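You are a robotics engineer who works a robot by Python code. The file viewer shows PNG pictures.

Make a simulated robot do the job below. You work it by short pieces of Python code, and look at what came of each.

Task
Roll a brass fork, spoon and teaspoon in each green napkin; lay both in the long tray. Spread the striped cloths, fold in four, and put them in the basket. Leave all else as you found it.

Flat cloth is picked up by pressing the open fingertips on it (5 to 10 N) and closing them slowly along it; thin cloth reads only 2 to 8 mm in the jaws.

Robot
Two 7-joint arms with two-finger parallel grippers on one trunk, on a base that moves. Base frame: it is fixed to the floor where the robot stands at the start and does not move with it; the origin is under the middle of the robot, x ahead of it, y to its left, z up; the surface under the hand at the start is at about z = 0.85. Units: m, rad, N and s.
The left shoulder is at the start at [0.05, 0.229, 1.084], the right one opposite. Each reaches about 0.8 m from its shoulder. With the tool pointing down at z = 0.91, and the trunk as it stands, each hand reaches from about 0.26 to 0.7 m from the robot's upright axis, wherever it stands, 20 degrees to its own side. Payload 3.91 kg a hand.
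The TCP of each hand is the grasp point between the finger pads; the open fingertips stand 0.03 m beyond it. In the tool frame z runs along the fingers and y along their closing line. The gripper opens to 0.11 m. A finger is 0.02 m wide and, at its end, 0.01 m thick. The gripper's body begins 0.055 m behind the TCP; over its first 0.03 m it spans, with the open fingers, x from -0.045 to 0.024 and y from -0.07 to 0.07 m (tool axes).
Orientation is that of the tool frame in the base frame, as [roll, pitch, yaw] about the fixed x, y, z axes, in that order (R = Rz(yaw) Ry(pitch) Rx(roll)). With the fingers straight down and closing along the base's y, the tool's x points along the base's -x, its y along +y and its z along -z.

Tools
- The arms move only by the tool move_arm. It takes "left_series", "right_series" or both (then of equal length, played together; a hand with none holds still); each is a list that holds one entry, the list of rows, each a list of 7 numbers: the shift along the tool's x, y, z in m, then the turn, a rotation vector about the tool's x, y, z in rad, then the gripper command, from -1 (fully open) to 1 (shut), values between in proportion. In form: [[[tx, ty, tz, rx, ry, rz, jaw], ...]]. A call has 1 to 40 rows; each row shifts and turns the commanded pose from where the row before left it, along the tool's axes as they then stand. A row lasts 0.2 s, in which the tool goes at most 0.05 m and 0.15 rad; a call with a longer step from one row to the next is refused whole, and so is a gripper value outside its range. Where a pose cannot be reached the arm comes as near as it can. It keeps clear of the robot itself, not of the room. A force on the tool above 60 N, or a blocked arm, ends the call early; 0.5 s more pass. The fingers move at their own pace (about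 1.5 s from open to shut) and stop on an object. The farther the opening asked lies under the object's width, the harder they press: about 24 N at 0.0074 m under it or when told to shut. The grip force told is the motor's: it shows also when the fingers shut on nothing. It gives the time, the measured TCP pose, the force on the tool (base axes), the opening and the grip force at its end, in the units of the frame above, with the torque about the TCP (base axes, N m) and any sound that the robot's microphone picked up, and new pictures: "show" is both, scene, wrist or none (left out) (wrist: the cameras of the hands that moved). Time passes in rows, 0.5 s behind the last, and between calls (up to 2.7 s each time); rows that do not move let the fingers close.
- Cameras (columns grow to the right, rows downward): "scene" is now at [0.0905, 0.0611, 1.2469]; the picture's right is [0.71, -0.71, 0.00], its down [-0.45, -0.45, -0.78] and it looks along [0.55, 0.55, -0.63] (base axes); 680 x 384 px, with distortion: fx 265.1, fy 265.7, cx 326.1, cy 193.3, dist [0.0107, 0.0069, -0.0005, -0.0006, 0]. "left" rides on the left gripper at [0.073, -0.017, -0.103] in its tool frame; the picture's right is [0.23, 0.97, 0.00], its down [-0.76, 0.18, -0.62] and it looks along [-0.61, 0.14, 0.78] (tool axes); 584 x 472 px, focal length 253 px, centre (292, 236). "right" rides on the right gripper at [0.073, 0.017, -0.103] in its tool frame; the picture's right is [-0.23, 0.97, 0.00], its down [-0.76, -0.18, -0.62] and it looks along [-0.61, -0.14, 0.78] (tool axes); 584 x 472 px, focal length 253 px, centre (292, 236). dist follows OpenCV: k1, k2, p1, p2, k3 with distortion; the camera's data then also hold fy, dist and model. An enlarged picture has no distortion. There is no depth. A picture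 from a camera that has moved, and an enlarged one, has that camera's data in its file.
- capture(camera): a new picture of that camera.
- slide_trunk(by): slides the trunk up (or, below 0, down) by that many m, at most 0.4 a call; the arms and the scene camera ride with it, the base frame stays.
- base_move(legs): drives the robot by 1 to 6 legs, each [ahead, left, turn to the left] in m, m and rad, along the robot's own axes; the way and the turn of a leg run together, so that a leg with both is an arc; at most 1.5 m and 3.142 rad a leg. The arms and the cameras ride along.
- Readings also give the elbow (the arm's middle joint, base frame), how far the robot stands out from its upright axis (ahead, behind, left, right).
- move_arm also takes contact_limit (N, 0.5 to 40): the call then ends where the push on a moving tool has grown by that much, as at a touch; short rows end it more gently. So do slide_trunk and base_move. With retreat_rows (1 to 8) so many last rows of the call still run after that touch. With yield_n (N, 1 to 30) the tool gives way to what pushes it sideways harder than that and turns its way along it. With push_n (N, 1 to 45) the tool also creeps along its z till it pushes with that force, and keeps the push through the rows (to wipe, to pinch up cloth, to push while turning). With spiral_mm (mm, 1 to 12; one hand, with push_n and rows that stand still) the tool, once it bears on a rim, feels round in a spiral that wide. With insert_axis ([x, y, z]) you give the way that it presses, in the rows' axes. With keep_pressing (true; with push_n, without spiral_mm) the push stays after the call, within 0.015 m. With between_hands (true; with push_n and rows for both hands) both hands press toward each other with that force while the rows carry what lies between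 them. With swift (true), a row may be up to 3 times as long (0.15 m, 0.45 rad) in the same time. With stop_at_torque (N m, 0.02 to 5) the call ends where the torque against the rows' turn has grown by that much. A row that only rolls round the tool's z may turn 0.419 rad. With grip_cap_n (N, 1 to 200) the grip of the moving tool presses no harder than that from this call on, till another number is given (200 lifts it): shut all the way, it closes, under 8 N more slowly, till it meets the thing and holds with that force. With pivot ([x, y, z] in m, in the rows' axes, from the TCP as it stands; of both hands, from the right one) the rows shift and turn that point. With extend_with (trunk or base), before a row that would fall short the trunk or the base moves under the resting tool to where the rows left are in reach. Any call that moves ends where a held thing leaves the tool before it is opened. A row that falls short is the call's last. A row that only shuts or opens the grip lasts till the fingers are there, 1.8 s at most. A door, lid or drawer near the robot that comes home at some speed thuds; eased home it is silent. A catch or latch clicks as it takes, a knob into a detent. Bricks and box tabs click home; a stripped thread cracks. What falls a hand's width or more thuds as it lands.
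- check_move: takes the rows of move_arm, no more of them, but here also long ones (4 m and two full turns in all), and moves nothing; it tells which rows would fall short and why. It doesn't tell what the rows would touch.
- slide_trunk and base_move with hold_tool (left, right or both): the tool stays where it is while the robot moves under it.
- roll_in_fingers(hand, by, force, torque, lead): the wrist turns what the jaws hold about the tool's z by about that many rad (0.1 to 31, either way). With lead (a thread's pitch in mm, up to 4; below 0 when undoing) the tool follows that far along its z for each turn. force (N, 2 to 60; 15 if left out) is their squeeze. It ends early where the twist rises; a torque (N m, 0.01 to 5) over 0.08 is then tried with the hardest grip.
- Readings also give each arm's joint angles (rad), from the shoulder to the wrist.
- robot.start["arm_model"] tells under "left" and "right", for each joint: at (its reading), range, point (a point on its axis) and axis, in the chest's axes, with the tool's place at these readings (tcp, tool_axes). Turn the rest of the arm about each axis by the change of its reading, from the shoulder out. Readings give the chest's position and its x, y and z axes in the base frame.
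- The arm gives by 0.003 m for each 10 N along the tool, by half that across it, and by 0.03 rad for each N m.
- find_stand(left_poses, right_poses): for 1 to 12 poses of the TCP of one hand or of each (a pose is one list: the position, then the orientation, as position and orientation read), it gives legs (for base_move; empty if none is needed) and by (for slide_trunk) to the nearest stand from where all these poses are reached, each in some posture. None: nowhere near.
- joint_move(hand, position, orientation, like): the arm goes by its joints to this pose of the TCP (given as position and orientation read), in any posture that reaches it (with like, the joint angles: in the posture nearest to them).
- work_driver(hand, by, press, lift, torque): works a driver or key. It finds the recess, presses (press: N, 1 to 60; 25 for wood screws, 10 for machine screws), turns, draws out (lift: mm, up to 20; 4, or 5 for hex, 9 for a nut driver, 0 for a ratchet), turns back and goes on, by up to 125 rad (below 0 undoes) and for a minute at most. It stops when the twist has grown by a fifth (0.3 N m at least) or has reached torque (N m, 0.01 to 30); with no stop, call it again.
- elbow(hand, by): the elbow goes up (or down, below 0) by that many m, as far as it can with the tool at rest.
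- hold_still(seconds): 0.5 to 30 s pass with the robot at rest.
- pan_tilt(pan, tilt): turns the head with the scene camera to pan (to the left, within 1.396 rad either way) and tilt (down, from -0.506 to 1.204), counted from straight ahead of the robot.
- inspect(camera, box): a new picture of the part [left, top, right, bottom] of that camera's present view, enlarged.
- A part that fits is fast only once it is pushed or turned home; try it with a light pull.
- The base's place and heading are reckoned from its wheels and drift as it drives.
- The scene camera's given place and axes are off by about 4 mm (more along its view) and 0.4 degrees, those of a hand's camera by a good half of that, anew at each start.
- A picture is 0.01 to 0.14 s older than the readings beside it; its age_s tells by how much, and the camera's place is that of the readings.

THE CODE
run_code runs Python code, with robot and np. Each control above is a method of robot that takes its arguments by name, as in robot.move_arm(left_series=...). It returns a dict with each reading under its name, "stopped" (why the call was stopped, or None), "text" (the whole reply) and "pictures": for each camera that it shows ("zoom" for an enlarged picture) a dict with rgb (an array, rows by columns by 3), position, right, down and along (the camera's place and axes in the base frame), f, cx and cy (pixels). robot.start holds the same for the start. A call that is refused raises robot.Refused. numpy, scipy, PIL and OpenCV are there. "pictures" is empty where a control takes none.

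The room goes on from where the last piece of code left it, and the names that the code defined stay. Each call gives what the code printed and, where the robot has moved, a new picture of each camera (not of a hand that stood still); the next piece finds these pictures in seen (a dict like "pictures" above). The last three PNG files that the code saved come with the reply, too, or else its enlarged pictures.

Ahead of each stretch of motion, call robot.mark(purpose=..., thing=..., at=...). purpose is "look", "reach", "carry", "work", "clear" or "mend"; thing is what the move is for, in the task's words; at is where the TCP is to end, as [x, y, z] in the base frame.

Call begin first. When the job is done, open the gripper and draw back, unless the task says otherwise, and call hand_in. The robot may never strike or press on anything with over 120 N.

Request:
begin()

```text
The code runs in /workdir/runs/start0.
clock: 0.0
left_position: [0.3559, 0.4531, 1.0737]
left_orientation: [-3.14, -0.009, 3.14]
left_wrist_force: [0.0, 0.0, 0.0]
left_wrist_torque: [0.0, 0.0, 0.0]
left_width: 0.1099
left_grasp_force: 0.0
left_joint angles: [0.066, 2.199, -0.009, 1.754, 2.201, -1.531, 0.14]
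left_elbow: [0.0581, 0.48, 1.267]
right_position: [0.4142, 0.0498, 1.0332]
right_orientation: [3.138, 0.007, 3.135]
right_wrist_force: [0.0, 0.0, 0.0]
right_wrist_torque: [0.0, 0.0, 0.0]
right_width: 0.1099
right_grasp_force: 0.1
right_joint angles: [1.862, 0.099, -1.48, 1.477, -1.295, 1.709, -1.724]
right_elbow: [0.3469, -0.24, 1.1752]
trunk travel left (down, up): [-0.304, 0.199]
robot x, y, heading: [0.0007, -0.0002, -0.001]
stands out: [0.46, 0.3, 0.54, 0.3]
chest position: [0.0, -0.0001, 1.0838]
chest axes: [[1.0, 0.0, 0.0], [0.0, 1.0, 0.0], [0.0, 0.0, 1.0]]
head pan, tilt: [0.784, 0.684]
at 0 s; pictures: scene, right, left
```

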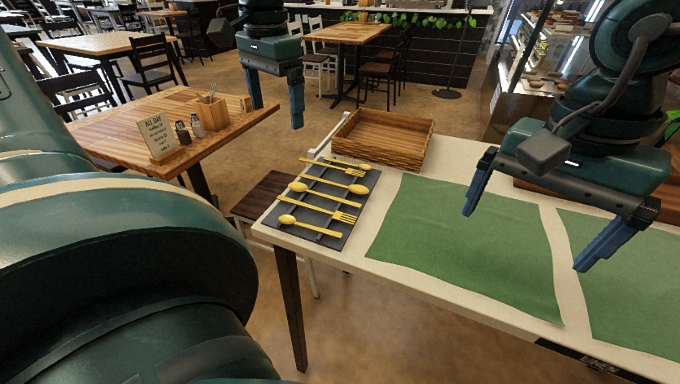

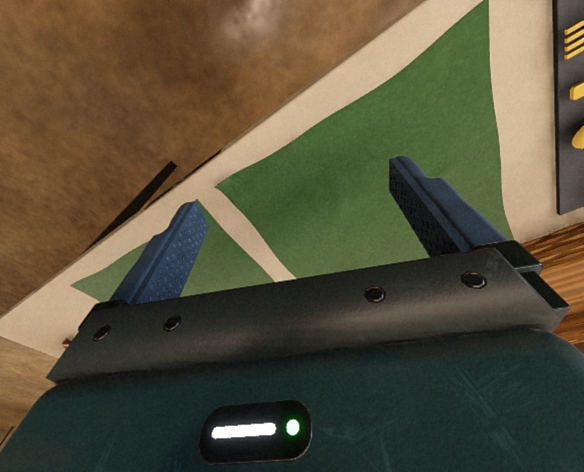

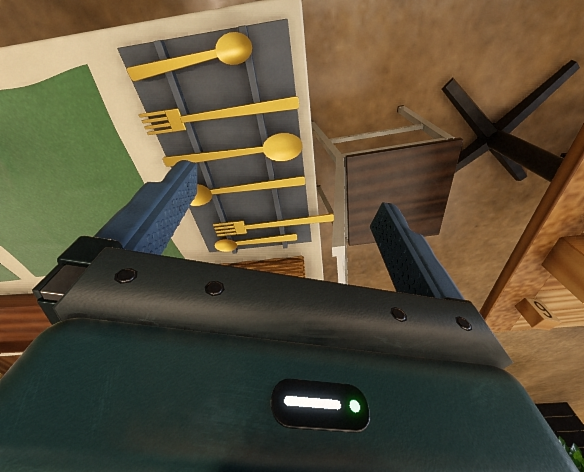

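```python
import json
print(robot.start.keys())
for k,v in robot.start.items():
    if k not in('pictures','text'): print(k,v)
for c,p in robot.start['pictures'].items():
    print(c,{k:(v if k!='rgb' else v.shape) for k,v in p.items()})
print([m for m in dir(robot) if not m.startswith('_')])
```

```text
dict_keys(['stopped', 'text', 'clock', 'left_position', 'left_orientation', 'left_wrist_force', 'left_wrist_torque', 'left_width', 'left_grasp_force', 'left_joint angles', 'left_elbow', 'right_position', 'right_orientation', 'right_wrist_force', 'right_wrist_torque', 'right_width', 'right_grasp_force', 'right_joint angles', 'right_elbow', 'trunk travel left (down, up)', 'robot x, y, heading', 'stands out', 'chest position', 'chest axes', 'head pan, tilt', 'pictures', 'arm_model'])
stopped None
clock 0.0
left_position [0.3559, 0.4531, 1.0737]
left_orientation [-3.14, -0.009, 3.14]
left_wrist_force [0.0, 0.0, 0.0]
left_wrist_torque [0.0, 0.0, 0.0]
left_width 0.1099
left_grasp_force 0.0
left_joint angles [0.066, 2.199, -0.009, 1.754, 2.201, -1.531, 0.14]
left_elbow [0.0581, 0.48, 1.267]
right_position [0.4142, 0.0498, 1.0332]
right_orientation [3.138, 0.007, 3.135]
right_wrist_force [0.0, 0.0, 0.0]
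right_wrist_torque [0.0, 0.0, 0.0]
right_width 0.1099
right_grasp_force 0.1
right_joint angles [1.862, 0.099, -1.48, 1.477, -1.295, 1.709, -1.724]
right_elbow [0.3469, -0.24, 1.1752]
trunk travel left (down, up) [-0.304, 0.199]
robot x, y, heading [0.0007, -0.0002, -0.001]
stands out [0.46, 0.3, 0.54, 0.3]
chest position [0.0, -0.0001, 1.0838]
chest axes [[1.0, 0.0, 0.0], [0.0, 1.0, 0.0], [0.0, 0.0, 1.0]]
head pan, tilt [0.784, 0.684]
arm_model {'left': {'at': [0.0658, 2.19824, -0.00908, 1.75318, 2.20121, -1.52996, 0.14015], 'range': [[-1.15192, 2.96706], [-0.40143, 2.56563], [-2.56563, 2.56563], [0.03491, 2.51327], [-2.86234, 2.86234], [-2.00713, 2.00713], [-3.00197, 3.00197]], 'point': [[0.05, 0.1646, 0.0], [0.05, 0.229, 0.0], [0.0464, 0.3043, 0.0545], [0.058, 0.4801, 0.1828], [0.1558, 0.4824, 0.1898], [0.3575, 0.4535, 0.1799], [0.357, 0.4534, 0.1249]], 'axis': [[0.0, -1.0, 0.0], [0.9978, 0.0, 0.0658], [0.0386, -0.8095, -0.5858], [0.0441, 0.5871, -0.8083], [-0.9887, 0.1416, 0.0488], [-0.1416, -0.9899, 0.0026], [0.0083, 0.0015, 1.0]], 'slides': [False, False, False, False, False, False, False], 'tcp': [0.3559, 0.4532, -0.0101], 'tool_axes': [[-1.0, 0.002, 0.0083], [0.0019, 1.0, -0.0015], [-0.0083, -0.0015, -1.0]]}, 'right': {'at': [1.86296, 0.09966, -1.48004, 1.47725, -1.29573, 1.70885, -1.72456], 'range': [[-1.15192, 2.96706], [-0.40143, 2.56563], [-2.56563, 2.56563], [0.03491, 2.51327], [-2.86234, 2.86234], [-2.00713, 2.00713], [-3.00197, 3.00197]], 'point': [[0.05, -0.1646, 0.0], [0.05, -0.229, 0.0], [0.1386, -0.2383, 0.0267], [0.3468, -0.24, 0.0912], [0.3807, -0.15, 0.1102], [0.4129, 0.0493, 0.1391], [0.4132, 0.0495, 0.0841]], 'axis': [[0.0, -1.0, 0.0], [0.2881, 0.0, -0.9576], [0.9529, -0.0995, 0.2866], [-0.2955, -0.0901, 0.9511], [0.1576, 0.9773, 0.1415], [-0.9871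, 0.16, -0.006], [0.0066, 0.003, -1.0]], 'slides': [False, False, False, False, False, False, False], 'tcp': [0.4141, 0.0499, -0.0509], 'tool_axes': [[-1.0, 0.007, -0.0066], [0.007, 1.0, 0.0031], [0.0066, 0.003, -1.0]]}}
scene {'position': array([0.0905, 0.0611, 1.2469]), 'right': array([ 0.7064, -0.7078,  0.    ]), 'down': array([-0.4472, -0.4464, -0.7751]), 'along': array([ 0.5486,  0.5475, -0.6319]), 'f': 265.1, 'cx': 326.1, 'cy': 193.3, 'fy': 265.7, 'dist': array([ 0.0107,  0.0069, -0.0005, -0.0006,  0.    ]), 'model': 'radial', 'age_s': 0.035, 'rgb': (384, 680, 3)}
right {'position': array([0.3395, 0.0674, 1.1364]), 'right': array([0.2345, 0.9721, 0.0053]), 'down': array([ 0.7557, -0.1857,  0.628 ]), 'along': array([ 0.6115, -0.1433, -0.7782]), 'f': 253.2, 'cx': 292.0, 'cy': 236.0, 'age_s': 0.041, 'rgb': (472, 584, 3)}
left {'position': array([0.2833, 0.4371, 1.1772]), 'right': array([-2.249e-01,  9.744e-01,  9.000e-04]), 'down': array([0.7669, 0.1765, 0.617 ]), 'along': array([ 0.601 ,  0.1395, -0.787 ]), 'f': 253.2, 'cx': 292.0, 'cy': 236.0, 'age_s': 0.035, 'rgb': (472, 584, 3)}
['Refused', 'start']
at 0 s; pictures: none, as the robot has not moved
```

```python
from PIL import Image
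import cv2
def save(p,name,scale=1):
    im=Image.fromarray(p['rgb'] if isinstance(p,dict) else p)
    if scale!=1: im=im.resize((int(im.width*scale),int(im.height*scale)),Image.LANCZOS)
    im.save(name)
S0=robot.start['pictures']['scene']
z=robot.inspect(camera='scene',box=[240,90,460,260]); Z0=z['pictures']['zoom']; save(Z0,'z0.png'); print({k:(v if k!='rgb' else v.shape) for k,v in Z0.items()})
robot.mark(purpose='look',thing='table',at=[0.4142,0.0498,1.0332])
r=robot.pan_tilt(pan=-0.1,tilt=0.7); S1=r['pictures']['scene']; save(S1,'s1.png',2)
r=robot.pan_tilt(pan=-0.8,tilt=0.65); S2=r['pictures']['scene']; save(S2,'s2.png',2)
print(r['text'])
```

```text
{'position': array([0.0905, 0.0611, 1.2469]), 'right': array([ 0.7064, -0.7078,  0.    ]), 'down': array([-0.4472, -0.4464, -0.7751]), 'along': array([ 0.5486,  0.5475, -0.6319]), 'f': 602.5, 'cx': 285.7, 'cy': 233.7, 'age_s': 0.035, 'rgb': (385, 680, 3)}
clock: 3.1
left_position: [0.3559, 0.4531, 1.0738]
left_orientation: [-3.14, -0.009, 3.14]
left_wrist_force: [-0.1, 0.0, 0.1]
left_wrist_torque: [0.01, -0.01, 0.0]
left_width: 0.1099
left_grasp_force: 0.0
left_joint angles: [0.066, 2.199, -0.009, 1.754, 2.201, -1.531, 0.14]
left_elbow: [0.0581, 0.48, 1.267]
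right_position: [0.4142, 0.0498, 1.0332]
right_orientation: [3.138, 0.007, 3.135]
right_wrist_force: [0.1, 0.0, -0.2]
right_wrist_torque: [0.0, 0.01, 0.0]
right_width: 0.1099
right_grasp_force: 0.0
right_joint angles: [1.862, 0.099, -1.48, 1.477, -1.295, 1.709, -1.724]
right_elbow: [0.3469, -0.24, 1.1752]
trunk travel left (down, up): [-0.304, 0.199]
robot x, y, heading: [0.0007, -0.0002, -0.001]
stands out: [0.46, 0.3, 0.54, 0.3]
chest position: [0.0, -0.0001, 1.0838]
chest axes: [[1.0, 0.0, 0.0], [0.0, 1.0, 0.0], [0.0, 0.0, 1.0]]
head pan, tilt: [-0.801, 0.649]
at 3 s; pictures: scene, z0.png, s1.png, s2.png
```

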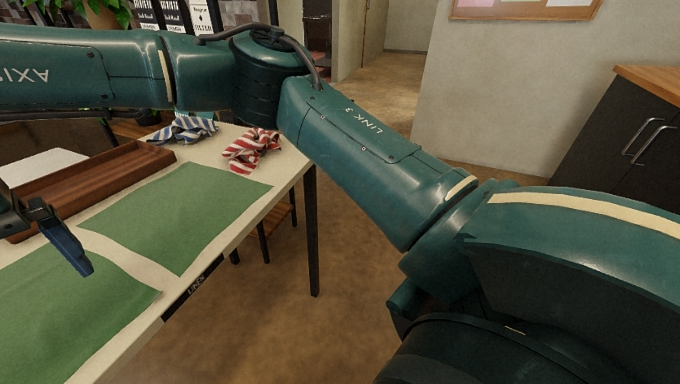

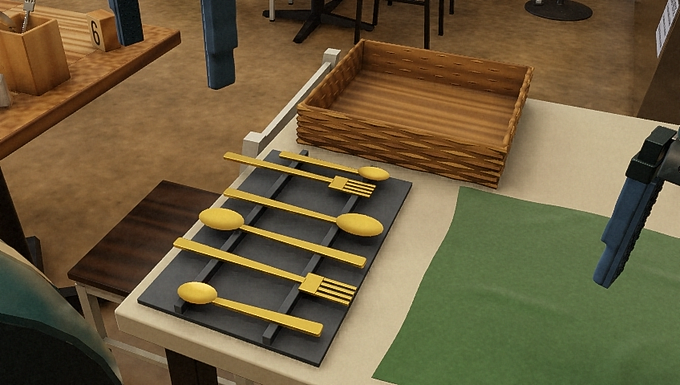

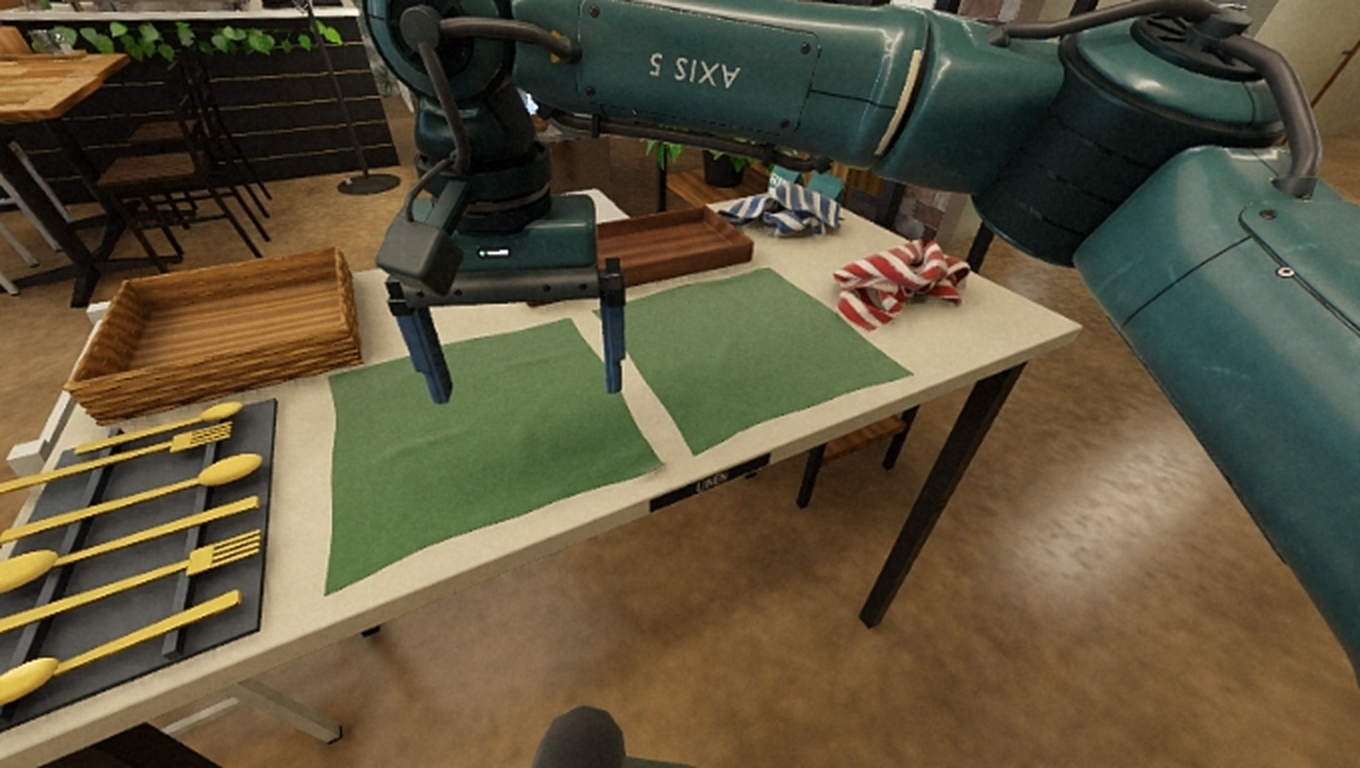

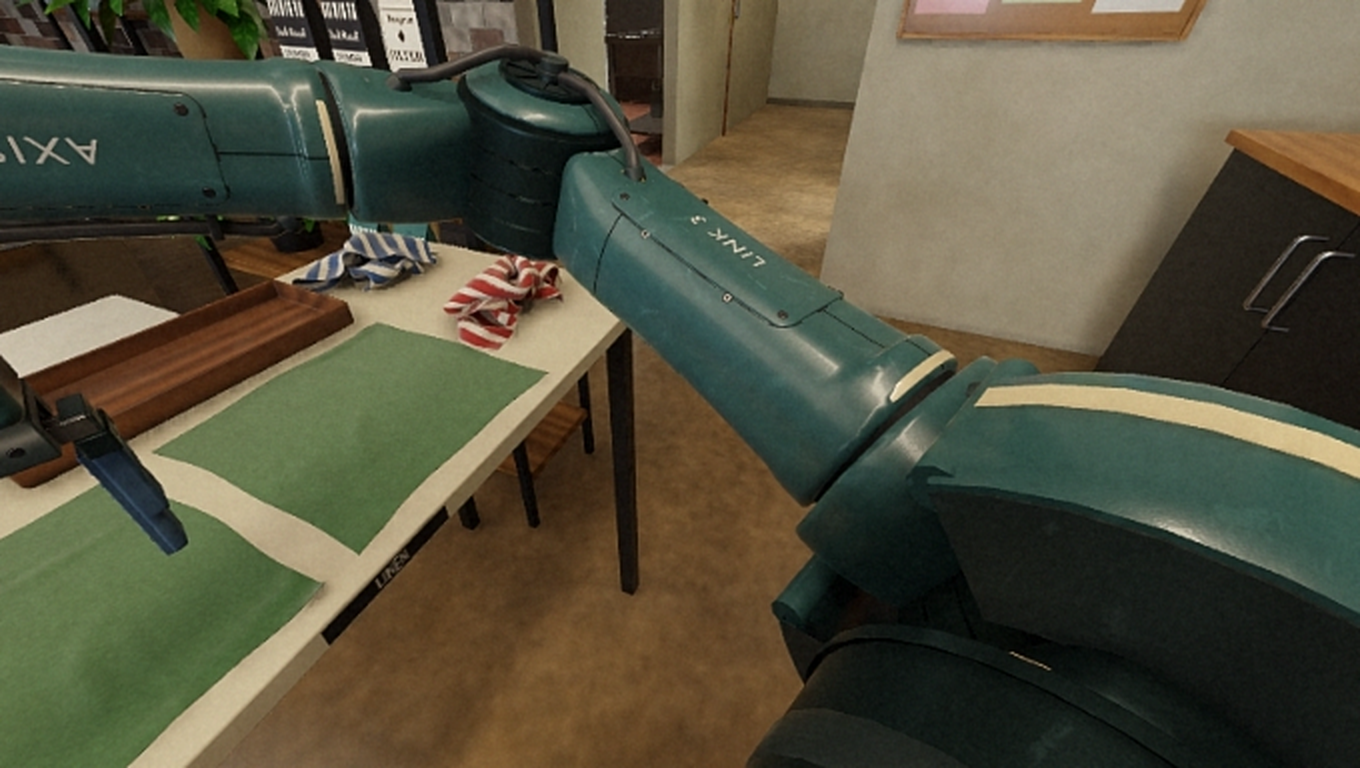

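```python
from scipy.spatial.transform import Rotation as Rot
from PIL import ImageDraw
def ray(p,u,v):
    fy=p.get('fy',p['f'])
    if 'dist' in p and p['dist'] is not None:
        K=np.array([[p['f'],0,p['cx']],[0,fy,p['cy']],[0,0,1]])
        x,y=cv2.undistortPoints(np.array([[[u,v]]],float),K,np.array(p['dist'],float))[0,0]
    else: x,y=(u-p['cx'])/p['f'],(v-p['cy'])/fy
    return np.array(p['along'])+x*np.array(p['right'])+y*np.array(p['down'])
def px(p,u,v,z=0.85):
    d=ray(p,u,v);o=np.array(p['position']);return o+d*(z-o[2])/d[2]
def proj(p,P):
    P=np.asarray(P,float);d=P-np.array(p['position'])
    w=d@np.array(p['along']);x=d@np.array(p['right'])/w;y=d@np.array(p['down'])/w
    if 'dist' in p and p['dist'] is not None:
        k1,k2,p1,p2,k3=p['dist'];r2=x*x+y*y;k=1+k1*r2+k2*r2**2+k3*r2**3
        x,y=x*k+2*p1*x*y+p2*(r2+2*x*x),y*k+p1*(r2+2*y*y)+2*p2*x*y
    u=p['f']*x+p['cx'];v=p.get('fy',p['f'])*y+p['cy']
    u=np.where(w>0.01,u,-1e4)
    return np.stack([u,v],-1)
def tri(obs):
    A=np.zeros((3,3));b=np.zeros(3)
    for p,u,v in obs:
        d=ray(p,u,v);d/=np.linalg.norm(d);M=np.eye(3)-np.outer(d,d);A+=M;b+=M@np.array(p['position'])
    X=np.linalg.solve(A,b)
    return X,[np.round(proj(p,X)-[u,v],1) for p,u,v in obs]
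def ortho(p,xr,yr,z=0.85,res=0.001,grid=0.05,name=None):
    xs=np.arange(xr[1],xr[0],-res);ys=np.arange(yr[1],yr[0],-res)
    X,Y=np.meshgrid(xs,ys,indexing='ij');uv=proj(p,np.stack([X,Y,np.full_like(X,z)],-1)).astype(np.float32)
    im=cv2.remap(p['rgb'],uv[...,0],uv[...,1],cv2.INTER_CUBIC)
    if grid:
        I=Image.fromarray(im);d=ImageDraw.Draw(I,'RGBA')
        for x in np.arange(np.ceil(xr[0]/grid)*grid,xr[1],grid):
            r=(xr[1]-x)/res;d.line([0,r,I.width,r],fill=(0,255,255,70));d.text((0,r),'%.2f'%x,fill=(255,255,0,255))
        for y in np.arange(np.ceil(yr[0]/grid)*grid,yr[1],grid):
            c=(yr[1]-y)/res;d.line([c,0,c,I.height],fill=(0,255,255,70));d.text((c+1,0),'%.2f'%y,fill=(255,255,0,255))
        im=np.array(I)
    if name: Image.fromarray(im).save(name)
    return im
ortho(S1,(0.2,1.1),(-0.85,0.75),name='o1.png',res=0.00115)
ortho(S0,(0.2,1.1),(-0.3,0.8),name='o0.png')
ortho(S2,(0.2,1.1),(-0.9,0.2),name='o2.png')
```

```text
at 3 s; pictures: o1.png, o0.png, o2.png
```

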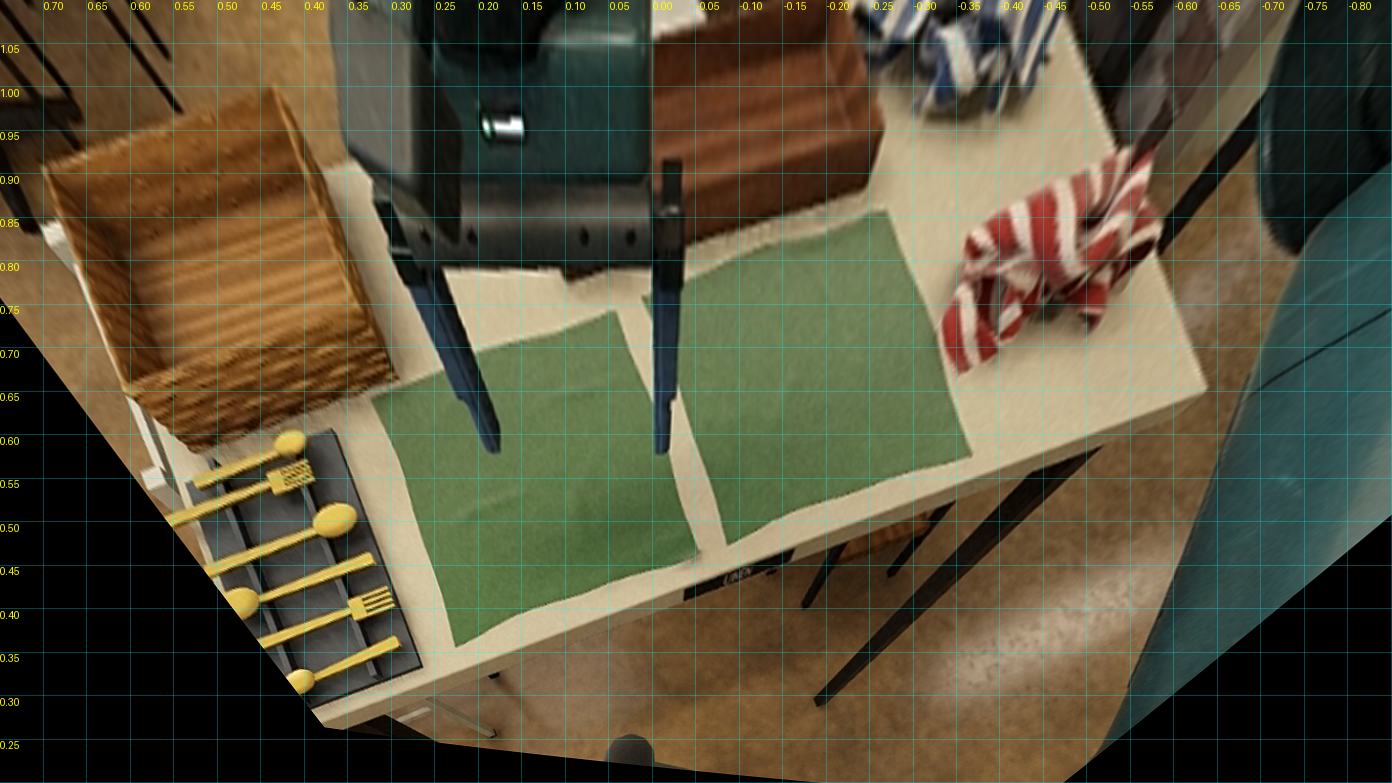

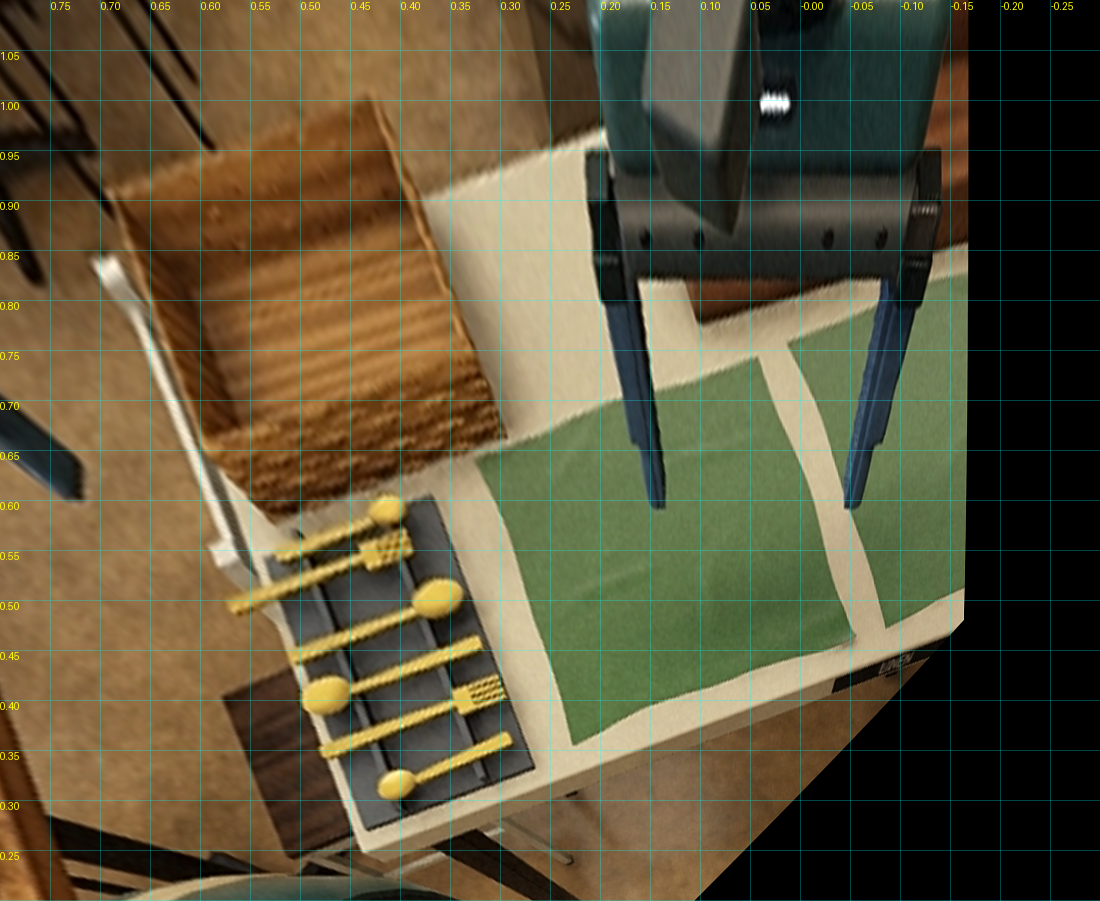

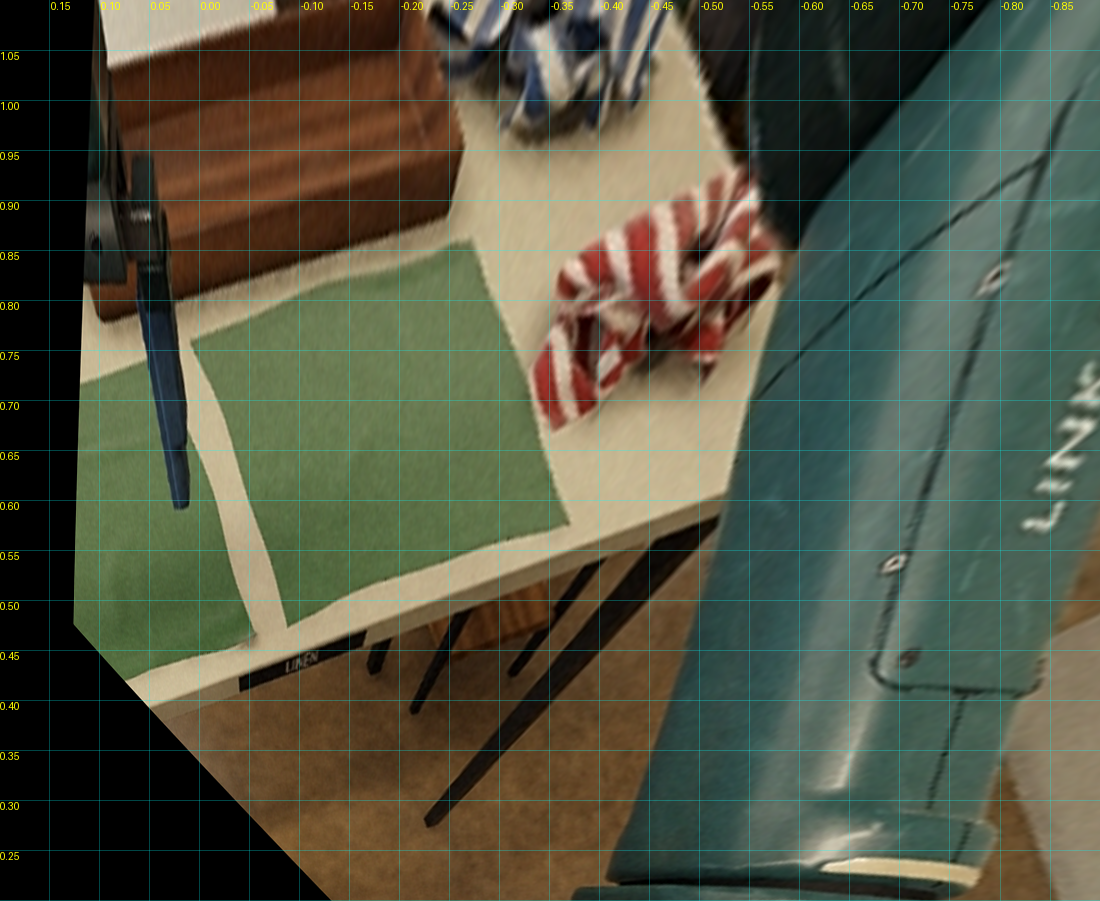

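```python
L0=robot.start['pictures']['left'];R0=robot.start['pictures']['right']
z=robot.inspect(camera='scene',box=[130,105,300,200]); Z1=z['pictures']['zoom']; save(Z1,'z1.png',1.5)
z=robot.inspect(camera='left',box=[100,0,360,270]); Z2=z['pictures']['zoom']; save(Z2,'z2.png',1.5)
z=robot.inspect(camera='scene',box=[0,120,200,260]); Z3=z['pictures']['zoom']; save(Z3,'z3.png',1.5)
print(tri([(S0,364,256),(R0,487,0),(S1,163,297.5)]))
print(tri([(S0,565,326),(R0,215,187),(S1,332.5,233.5),(S2,163,292)]))
print(tri([(R0,70,286),(S1,457,187),(S2,273.5,186.5)]))
print(tri([(S0,364,256),(L0,87,64)]))
```

```text
(array([0.3579686 , 0.22913852, 0.8475072 ]), [array([-0.1, -0.5]), array([-4.7,  1.1]), array([-1.8,  0. ])])
(array([ 0.46196817, -0.05695471,  0.85171703]), [array([0.8, 1.2]), array([ 1.5, -1.9]), array([ 0.4, -1.2]), array([-0.1, -0.3])])
(array([ 0.56975945, -0.36382801,  0.8570347 ]), [array([ 0.9, -2.6]), array([ 0.2, -0.7]), array([-0.2, -1. ])])
(array([0.35519018, 0.22764152, 0.84931554]), [array([-0.3,  0.2]), array([-0.3,  0.6])])
at 3 s; pictures: z1.png, z2.png, z3.png
```

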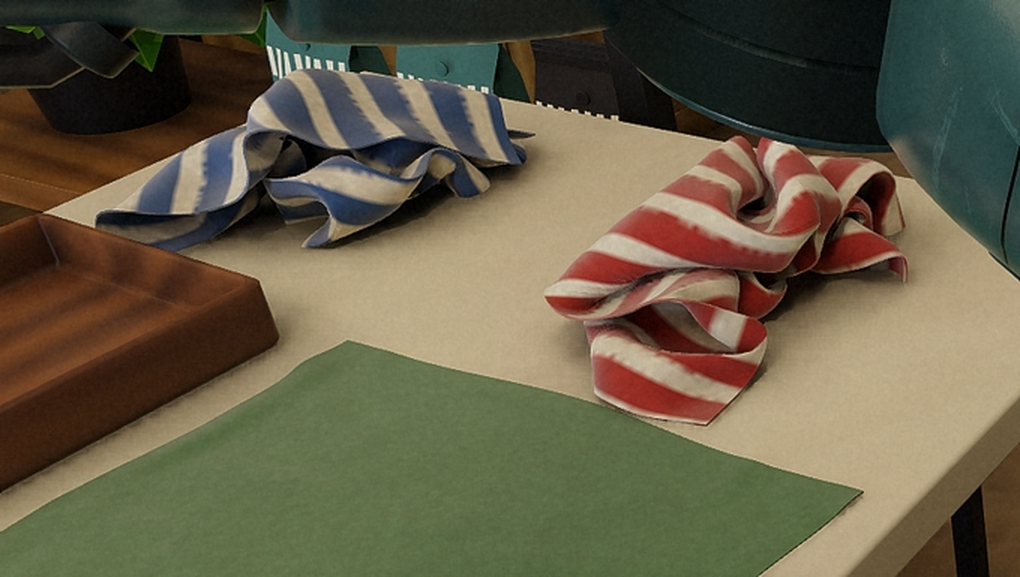

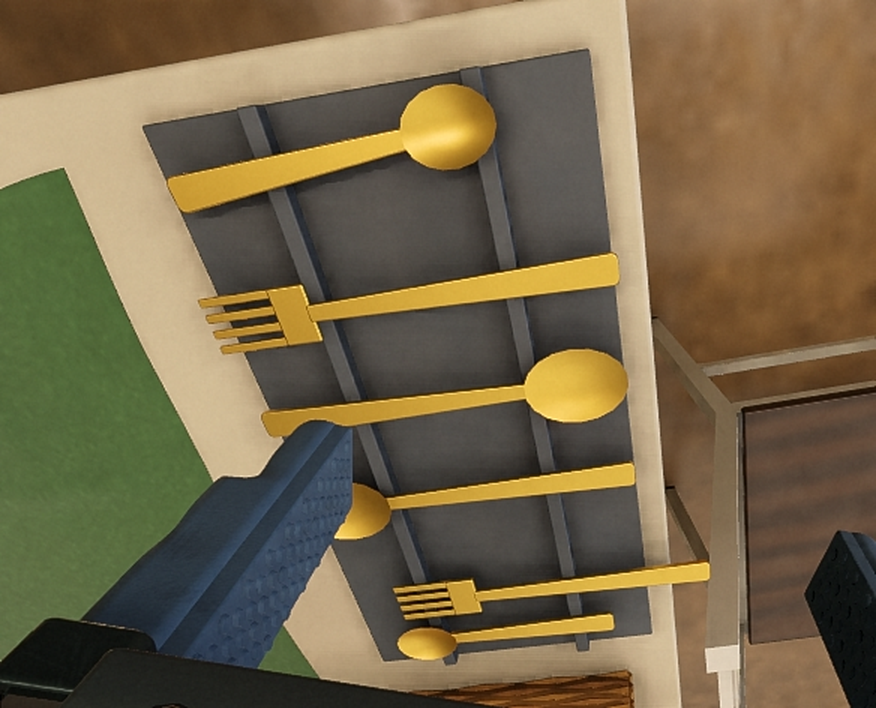

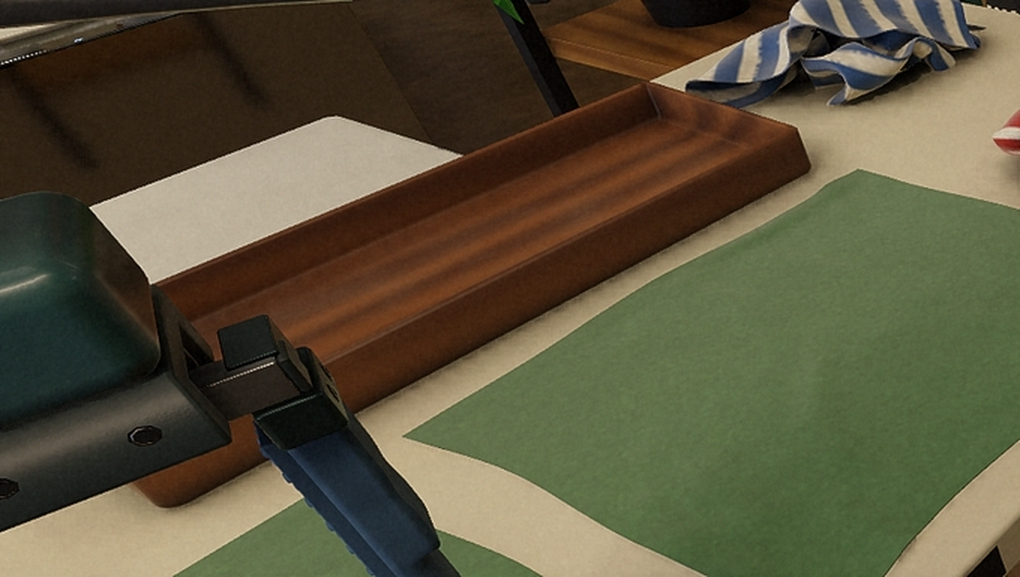

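```python
# table edge
e=[px(S0,251,229),px(S1,540.5,163),px(S0,400,285)]
print(e)
a,b=e[0],e[1]
TH=np.arctan2(b[0]-a[0],a[1]-b[1]);print(TH)
RT=Rot.from_euler('z',TH).as_matrix()
def T2B(P): return np.asarray(P,float)@RT.T
def B2T(P): return np.asarray(P,float)@RT
def tp(p,u,v,z=0.85): return B2T(px(p,u,v,z))
def ttri(obs):
    X,e=tri(obs);return np.round(B2T(X),4),e
def tproj(p,P): return proj(p,T2B(P))
def ortho(p,xr,yr,z=0.85,res=0.001,grid=0.05,name=None):
    xs=np.arange(xr[1],xr[0],-res);ys=np.arange(yr[1],yr[0],-res)
    X,Y=np.meshgrid(xs,ys,indexing='ij');uv=tproj(p,np.stack([X,Y,np.full_like(X,z)],-1)).astype(np.float32)
    im=cv2.remap(p['rgb'],uv[...,0],uv[...,1],cv2.INTER_CUBIC)
    if grid:
        I=Image.fromarray(im);d=ImageDraw.Draw(I,'RGBA')
        for x in np.arange(np.ceil(xr[0]/grid)*grid,xr[1],grid):
            r=(xr[1]-x)/res;d.line([0,r,I.width,r],fill=(0,255,255,70));d.text((0,r),'%.2f'%x,fill=(255,255,0,255))
        for y in np.arange(np.ceil(yr[0]/grid)*grid,yr[1],grid):
            c=(yr[1]-y)/res;d.line([c,0,c,I.height],fill=(0,255,255,70));d.text((c+1,0),'%.2f'%y,fill=(255,255,0,255))
        im=np.array(I)
    if name: Image.fromarray(im).save(name)
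    return im
np.set_printoptions(precision=4,suppress=True,linewidth=160)
ortho(S1,(0.3,1.1),(-0.9,0.45),name='o1.png',res=0.001)
k=1/1.5
pts={'ts1 end':((316,330),(178,194)),'ts1 neck':((217,297),(401,141)),'fk1 end':((176,243),(618,268)),'fk1 neck':((304,281),(311,313)),'sp1 end':((364,263),(265,424)),'sp1 neck':((243,225),(525,392)),'sp2 end':((225,192),(633,474)),'sp2 neck':((337,219),(389,504)),'fk2 end':((224,156),(709,571)),'fk2 neck':((332,181),(479,595)),'ts2 end':((280,154),(613,622)),'ts2 neck':((360,171),(455,639))}
for n,(a,b) in pts.items(): print(n,ttri([(Z0,*a),(Z2,b[0]*k,b[1]*k)]))
print('rack corner',ttri([(Z0,319,361),(Z2,143*k,126*k)]),ttri([(Z0,138,298),(Z2,589*k,49*k)]))
ortho(Z2,(0.36,0.76),(0.08,0.40),z=0.868,name='o2.png',res=0.0004,grid=0.02)
save(Z0,'z0.png',2)
```

```text
[array([0.24623048, 0.43202675, 0.85      ]), array([ 0.65055779, -0.635362  ,  0.85      ]), array([0.35147554, 0.14789055, 0.85      ])]
0.3620983824839917
ts1 end (array([0.4261, 0.1403, 0.8675]), [array([ 0.9, -0.5]), array([ 0.6, -1.5])])
ts1 neck (array([0.4222, 0.2329, 0.8711]), [array([-0.,  0.]), array([-0.1, -0.1])])
fk1 end (array([0.4761, 0.3088, 0.8655]), [array([ 0.7, -0.2]), array([ 0.6, -1. ])])
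fk1 neck (array([0.476 , 0.1732, 0.8666]), [array([-0.3,  0.2]), array([-0.3,  0.3])])
sp1 end (array([0.5209, 0.1311, 0.8671]), [array([-0.5,  0.4]), array([-0.4,  0.6])])
sp1 neck (array([0.5214, 0.2592, 0.8709]), [array([-0.5,  0.3]), array([-0.5,  0.7])])
sp2 end (array([0.5697, 0.3052, 0.8677]), [array([ 0.5, -0.2]), array([ 0.4, -0.7])])
sp2 neck (array([0.5698, 0.177 , 0.8699]), [array([-0.8,  0.7]), array([-0.7,  1.2])])
fk2 end (array([0.6335, 0.3412, 0.8682]), [array([ 0.6, -0.3]), array([ 0.5, -0.8])])
fk2 neck (array([0.6356, 0.2075, 0.8668]), [array([-1.,  1.]), array([-0.8,  1.5])])
ts2 end (array([0.6632, 0.2829, 0.8684]), [array([-0.1,  0.1]), array([-0.1,  0.2])])
ts2 neck (array([0.6655, 0.1851, 0.8679]), [array([-1.1,  1.2]), array([-0.9,  1.8])])
rack corner (array([0.4047, 0.1302, 0.8551]), [array([-0.9,  0.6]), array([-0.7,  1.3])]) (array([0.405 , 0.3065, 0.8553]), [array([ 0.1, -0. ]), array([ 0.1, -0.3])])
at 3 s; pictures: o1.png, o2.png, z0.png
```

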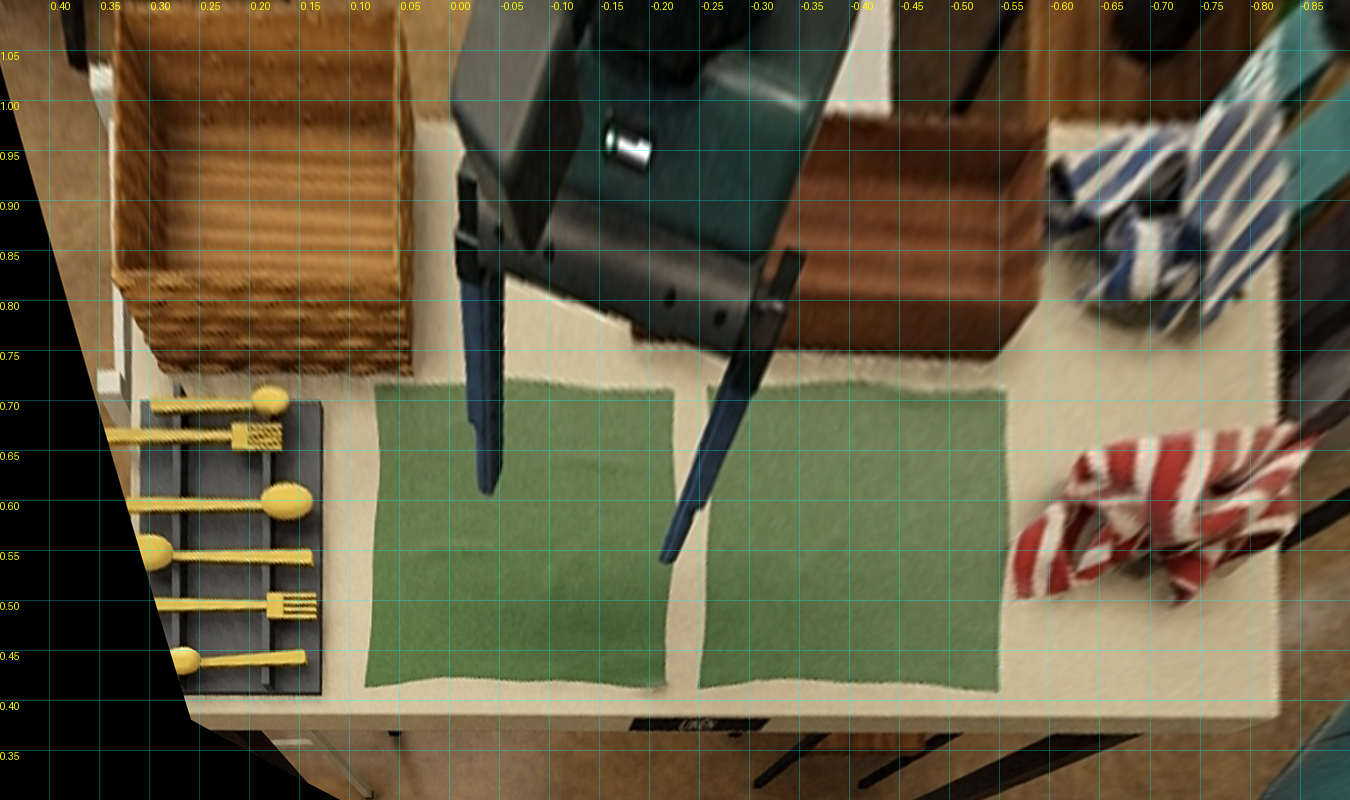

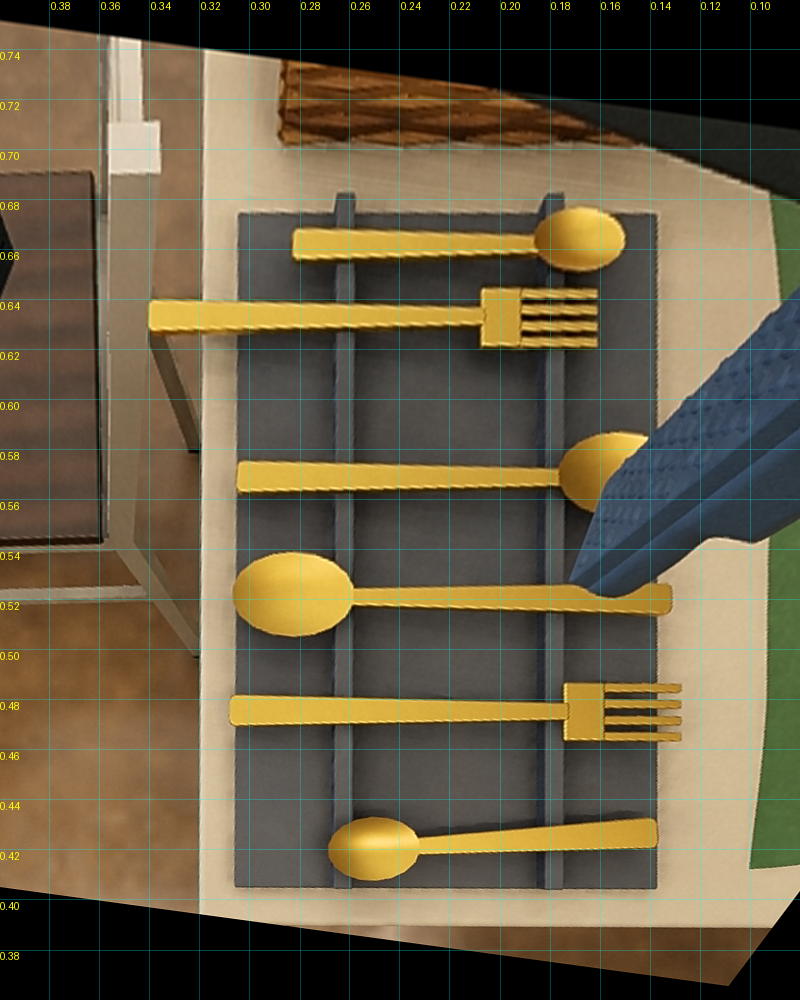

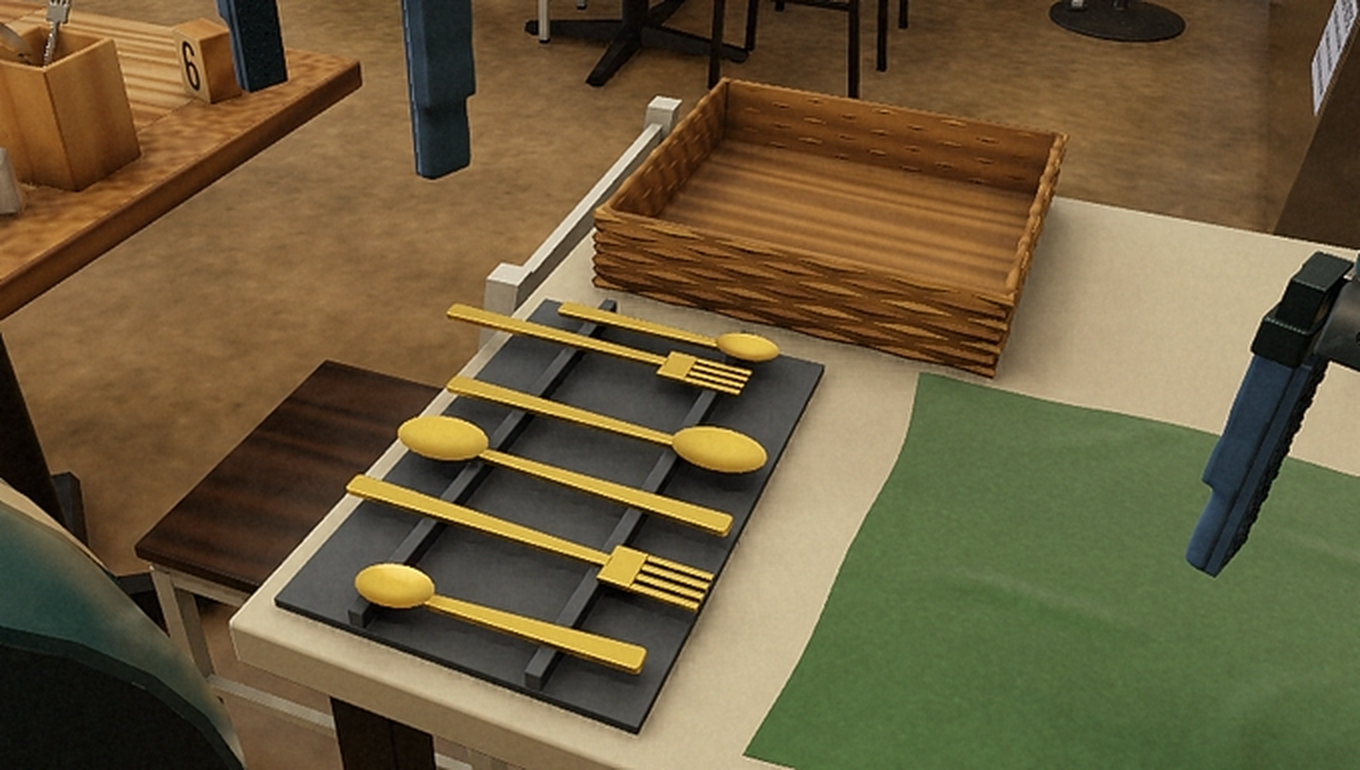

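```python
from scipy.optimize import least_squares
from scipy.spatial.transform import Slerp
AM=robot.start['arm_model']
def fk(h,q,all=False):
    m=AM[h];R=np.eye(3);t=np.zeros(3);pts=[]
    for i in range(7):
        a=np.array(m['axis'][i],float);a/=np.linalg.norm(a);p=np.array(m['point'][i])
        pts.append(R@p+t)
        Ri=Rot.from_rotvec(a*(q[i]-m['at'][i])).as_matrix()
        t=R@(p-Ri@p)+t;R=R@Ri
    P=R@np.array(m['tcp'])+t;RR=R@np.array(m['tool_axes']).T
    return (P,RR,pts) if all else (P,RR)
for h in AM:
    print(h,fk(h,robot.start[h+'_joint angles']))
def ik(h,P,R,q0,w=0.01):
    rg=np.array(AM[h]['range'])
    def f(q):
        p,r=fk(h,q);return np.r_[(p-P)*10,Rot.from_matrix(R.T@r).as_rotvec()*2,w*(q-q0)]
    s=least_squares(f,np.clip(q0,rg[:,0]+.051,rg[:,1]-.051),bounds=(rg[:,0]+.05,rg[:,1]-.05));return s.x,np.linalg.norm(s.fun[:6])
def ori(xyaw,tu=0,tv=0):
    # tool down, tool x at heading xyaw (deg, table frame); tu>0: fingers point toward +u; tv>0: fingers point toward +v
    c,s=np.cos(np.radians(xyaw)),np.sin(np.radians(xyaw))
    R=np.array([[c,s,0],[s,-c,0],[0,0,-1.]]).T
    return Rot.from_euler('x',tv,degrees=True).as_matrix()@Rot.from_euler('y',-tu,degrees=True).as_matrix()@R
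print(ori(90),ori(90,30)[:,2],ori(90,0,30)[:,2])
ql=np.array(robot.start['left_joint angles']);qr=np.array(robot.start['right_joint angles'])
for cz in (1.084,1.22):
  print('chest',cz)
  for P in [(0.27,0.37,0.89),(0.5,0.37,0.89),(0.3,0.07,0.88),(0.55,0.07,0.88),(0.33,-0.25,0.89)]:
    q,e=ik('left',np.array(P)-[0,0,cz],ori(90),ql);print('L',P,np.round(q,2),round(e,3),np.round(fk('left',q,1)[2][3]+[0,0,cz],2))
  for yaw,q7 in((90,-1),(-90,2)):
   for P in [(0.3,-0.07,0.88),(0.55,-0.07,0.88),(0.3,-0.2,0.88)]:
    q0=qr.copy();q0[6]=q7
    q,e=ik('right',np.array(P)-[0,0,cz],ori(yaw),q0);print('R',yaw,P,np.round(q,2),round(e,3),np.round(fk('right',q,1)[2][3]+[0,0,cz],2))
print('tray',[tp(Z3,u/1.5,v/1.5,z) for u,v,z in[(170,507,.85),(810,170,.85),(797,126,.885),(645,81,.885),(657,117,.856)]])
print('basket',[tp(Z0,u/2,v/2,z) for u,v,z in[(594,285,.85),(994,378,.85),(594,210,.905),(1012,301,.905),(1068,135,.905),(724,78,.905)]])
```

```text
left (array([ 0.3556,  0.4531, -0.01  ]), array([[-1.    ,  0.0027, -0.0095],
       [ 0.0028,  1.    , -0.0003],
       [ 0.0095, -0.0004, -1.    ]]))
right (array([ 0.4138,  0.0501, -0.0513]), array([[-1.    ,  0.0071,  0.0049],
       [ 0.0071,  1.    ,  0.0029],
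       [-0.0049,  0.003 , -1.    ]]))
[[ 0.  1.  0.]
 [ 1. -0.  0.]
 [ 0.  0. -1.]] [ 0.5    0.    -0.866] [ 0.     0.5   -0.866]
chest 1.084
L (0.27, 0.37, 0.89) [-0.44  1.25  0.58  2.39  1.45 -1.86 -0.93] 0.0 [0.03 0.53 1.  ]
L (0.5, 0.37, 0.89) [-0.9   2.37  0.47  1.51  2.14 -1.08 -1.25] 0.0 [0.24 0.44 1.21]
L (0.3, 0.07, 0.88) [-1.1   2.52  1.08  2.35  1.7  -1.05  0.04] 0.368 [0.29 0.4  1.19]
L (0.55, 0.07, 0.88) [-1.1   2.52  0.96  1.77  1.87 -0.89 -0.6 ] 1.041 [0.29 0.4  1.19]
L (0.33, -0.25, 0.89) [-1.1   2.52  1.2   2.3   1.73 -0.59  0.05] 2.846 [0.29 0.4  1.2 ]
R 90 (0.3, -0.07, 0.88) [ 1.62  0.53 -1.67  2.26 -1.59  1.49  0.16] 0.0 [ 0.33 -0.37  1.1 ]
R 90 (0.55, -0.07, 0.88) [ 1.61  0.28 -1.69  1.21 -1.5   1.49 -0.65] 0.0 [ 0.35 -0.3   1.09]
R 90 (0.3, -0.2, 0.88) [ 1.63  1.06 -1.69  2.42 -1.61  1.5  -0.2 ] 0.0 [ 0.22 -0.49  1.09]
R -90 (0.3, -0.07, 0.88) [ 2.48  0.05 -2.46  2.26 -0.91  0.55  2.95] 0.0 [ 0.25 -0.23  1.32]
R -90 (0.55, -0.07, 0.88) [ 1.61  0.28 -1.69  1.21 -1.49  1.48  2.49] 0.0 [ 0.35 -0.3   1.09]
R -90 (0.3, -0.2, 0.88) [ 1.62  1.06 -1.69  2.42 -1.61  1.5   2.94] 0.0 [ 0.22 -0.49  1.09]
chest 1.22
L (0.27, 0.37, 0.89) [-0.45  1.73 -0.2   2.26  1.24 -0.98 -0.76] 0.0 [0.09 0.54 1.25]
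L (0.5, 0.37, 0.89) [-1.1   2.52  0.24  1.51  2.29 -0.63 -1.32] 0.183 [0.29 0.41 1.32]
L (0.3, 0.07, 0.88) [-1.1   2.52  0.63  2.36  1.35 -0.62  0.08] 0.971 [0.29 0.4  1.32]
L (0.55, 0.07, 0.88) [-1.1   2.52  0.68  1.87  1.77 -0.55 -0.55] 1.595 [0.29 0.4  1.32]
L (0.33, -0.25, 0.89) [-1.1   2.52  0.95  2.34  1.53 -0.45  0.09] 3.315 [0.29 0.4  1.33]
R 90 (0.3, -0.07, 0.88) [ 1.24  0.52 -1.79  2.12 -2.02  1.41  0.1 ] 0.0 [ 0.31 -0.37  1.13]
R 90 (0.55, -0.07, 0.88) [ 1.39  0.22 -1.78  1.07 -1.61  1.27 -0.7 ] 0.0 [ 0.35 -0.28  1.16]
R 90 (0.3, -0.2, 0.88) [ 1.28  0.99 -1.85  2.27 -2.05  1.29 -0.2 ] 0.0 [ 0.23 -0.48  1.16]
R -90 (0.3, -0.07, 0.88) [ 0.66  0.47 -1.19  2.12 -2.32  1.85  2.95] 0.0 [ 0.23 -0.35  1.  ]
R -90 (0.55, -0.07, 0.88) [ 1.39  0.22 -1.77  1.07 -1.62  1.27  2.44] 0.0 [ 0.35 -0.28  1.16]
R -90 (0.3, -0.2, 0.88) [ 1.26  0.99 -1.83  2.27 -2.05  1.3   2.94] 0.0 [ 0.23 -0.48  1.16]
tray [array([ 0.7625, -0.1833,  0.85  ]), array([ 0.7364, -0.5422,  0.85  ]), array([ 0.734 , -0.5435,  0.885 ]), array([ 0.8951, -0.5503,  0.885 ]), array([ 0.8967, -0.5478,  0.856 ])]
basket [array([0.7248, 0.2871, 0.85  ]), array([0.7237, 0.0368, 0.85  ]), array([0.7205, 0.286 , 0.905 ]), array([0.7163, 0.0381, 0.905 ]), array([0.9526, 0.0359, 0.905 ]), array([0.9535, 0.2813, 0.905 ])]
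at 3 s; pictures: none, as the robot has not moved
```

```python
rng=np.random.default_rng(0)
def sols(h,P,R,n=40):
    rg=np.array(AM[h]['range']);out=[]
    for i in range(n):
        q,e=ik(h,P,R,rng.uniform(rg[:,0],rg[:,1]),w=0.002)
        if e<2e-3: out.append(q)
    return out
cz=1.2
for h,P,yaw in(('left',(0.35,0.07,0.88),90),('right',(0.35,-0.07,0.88),-90)):
    for q in sorted(sols(h,np.array(P)-[0,0,cz],ori(yaw),30),key=lambda q:q[0]):
        print(h,np.round(q,2),np.round(fk(h,q,1)[2][3]+[0,0,cz],2))
```

```text
left [ 0.64  0.38 -0.99  2.    0.79 -1.96 -0.37] [0.23 0.33 0.97]
left [ 0.64  0.38 -0.99  2.    0.79 -1.96 -0.37] [0.23 0.33 0.97]
left [ 0.64  0.38 -0.99  2.    0.79 -1.96 -0.37] [0.23 0.33 0.97]
left [ 0.64  0.38 -0.99  2.   -2.35  1.96  2.77] [0.23 0.33 0.97]
left [ 0.64  0.38 -0.99  2.   -2.35  1.96  2.77] [0.23 0.33 0.97]
left [ 0.64  0.38 -0.99  2.   -2.35  1.96  2.77] [0.23 0.33 0.97]
left [ 0.89  0.49 -1.28  2.    1.   -1.75 -0.2 ] [0.27 0.36 1.03]
right [ 0.64  0.38 -0.99  2.    0.79 -1.96 -0.37] [ 0.23 -0.33  0.97]
right [ 0.92  0.5  -1.31  2.   -2.12  1.73  2.95] [ 0.28 -0.36  1.03]
right [ 0.92  0.5  -1.31  2.   -2.12  1.73  2.95] [ 0.28 -0.36  1.03]
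right [ 0.92  0.5  -1.31  2.   -2.12  1.73  2.95] [ 0.28 -0.36  1.03]
right [ 1.94  0.16 -2.44  2.    1.64 -0.71  0.06] [ 0.34 -0.27  1.3 ]
at 3 s; pictures: none, as the robot has not moved
```

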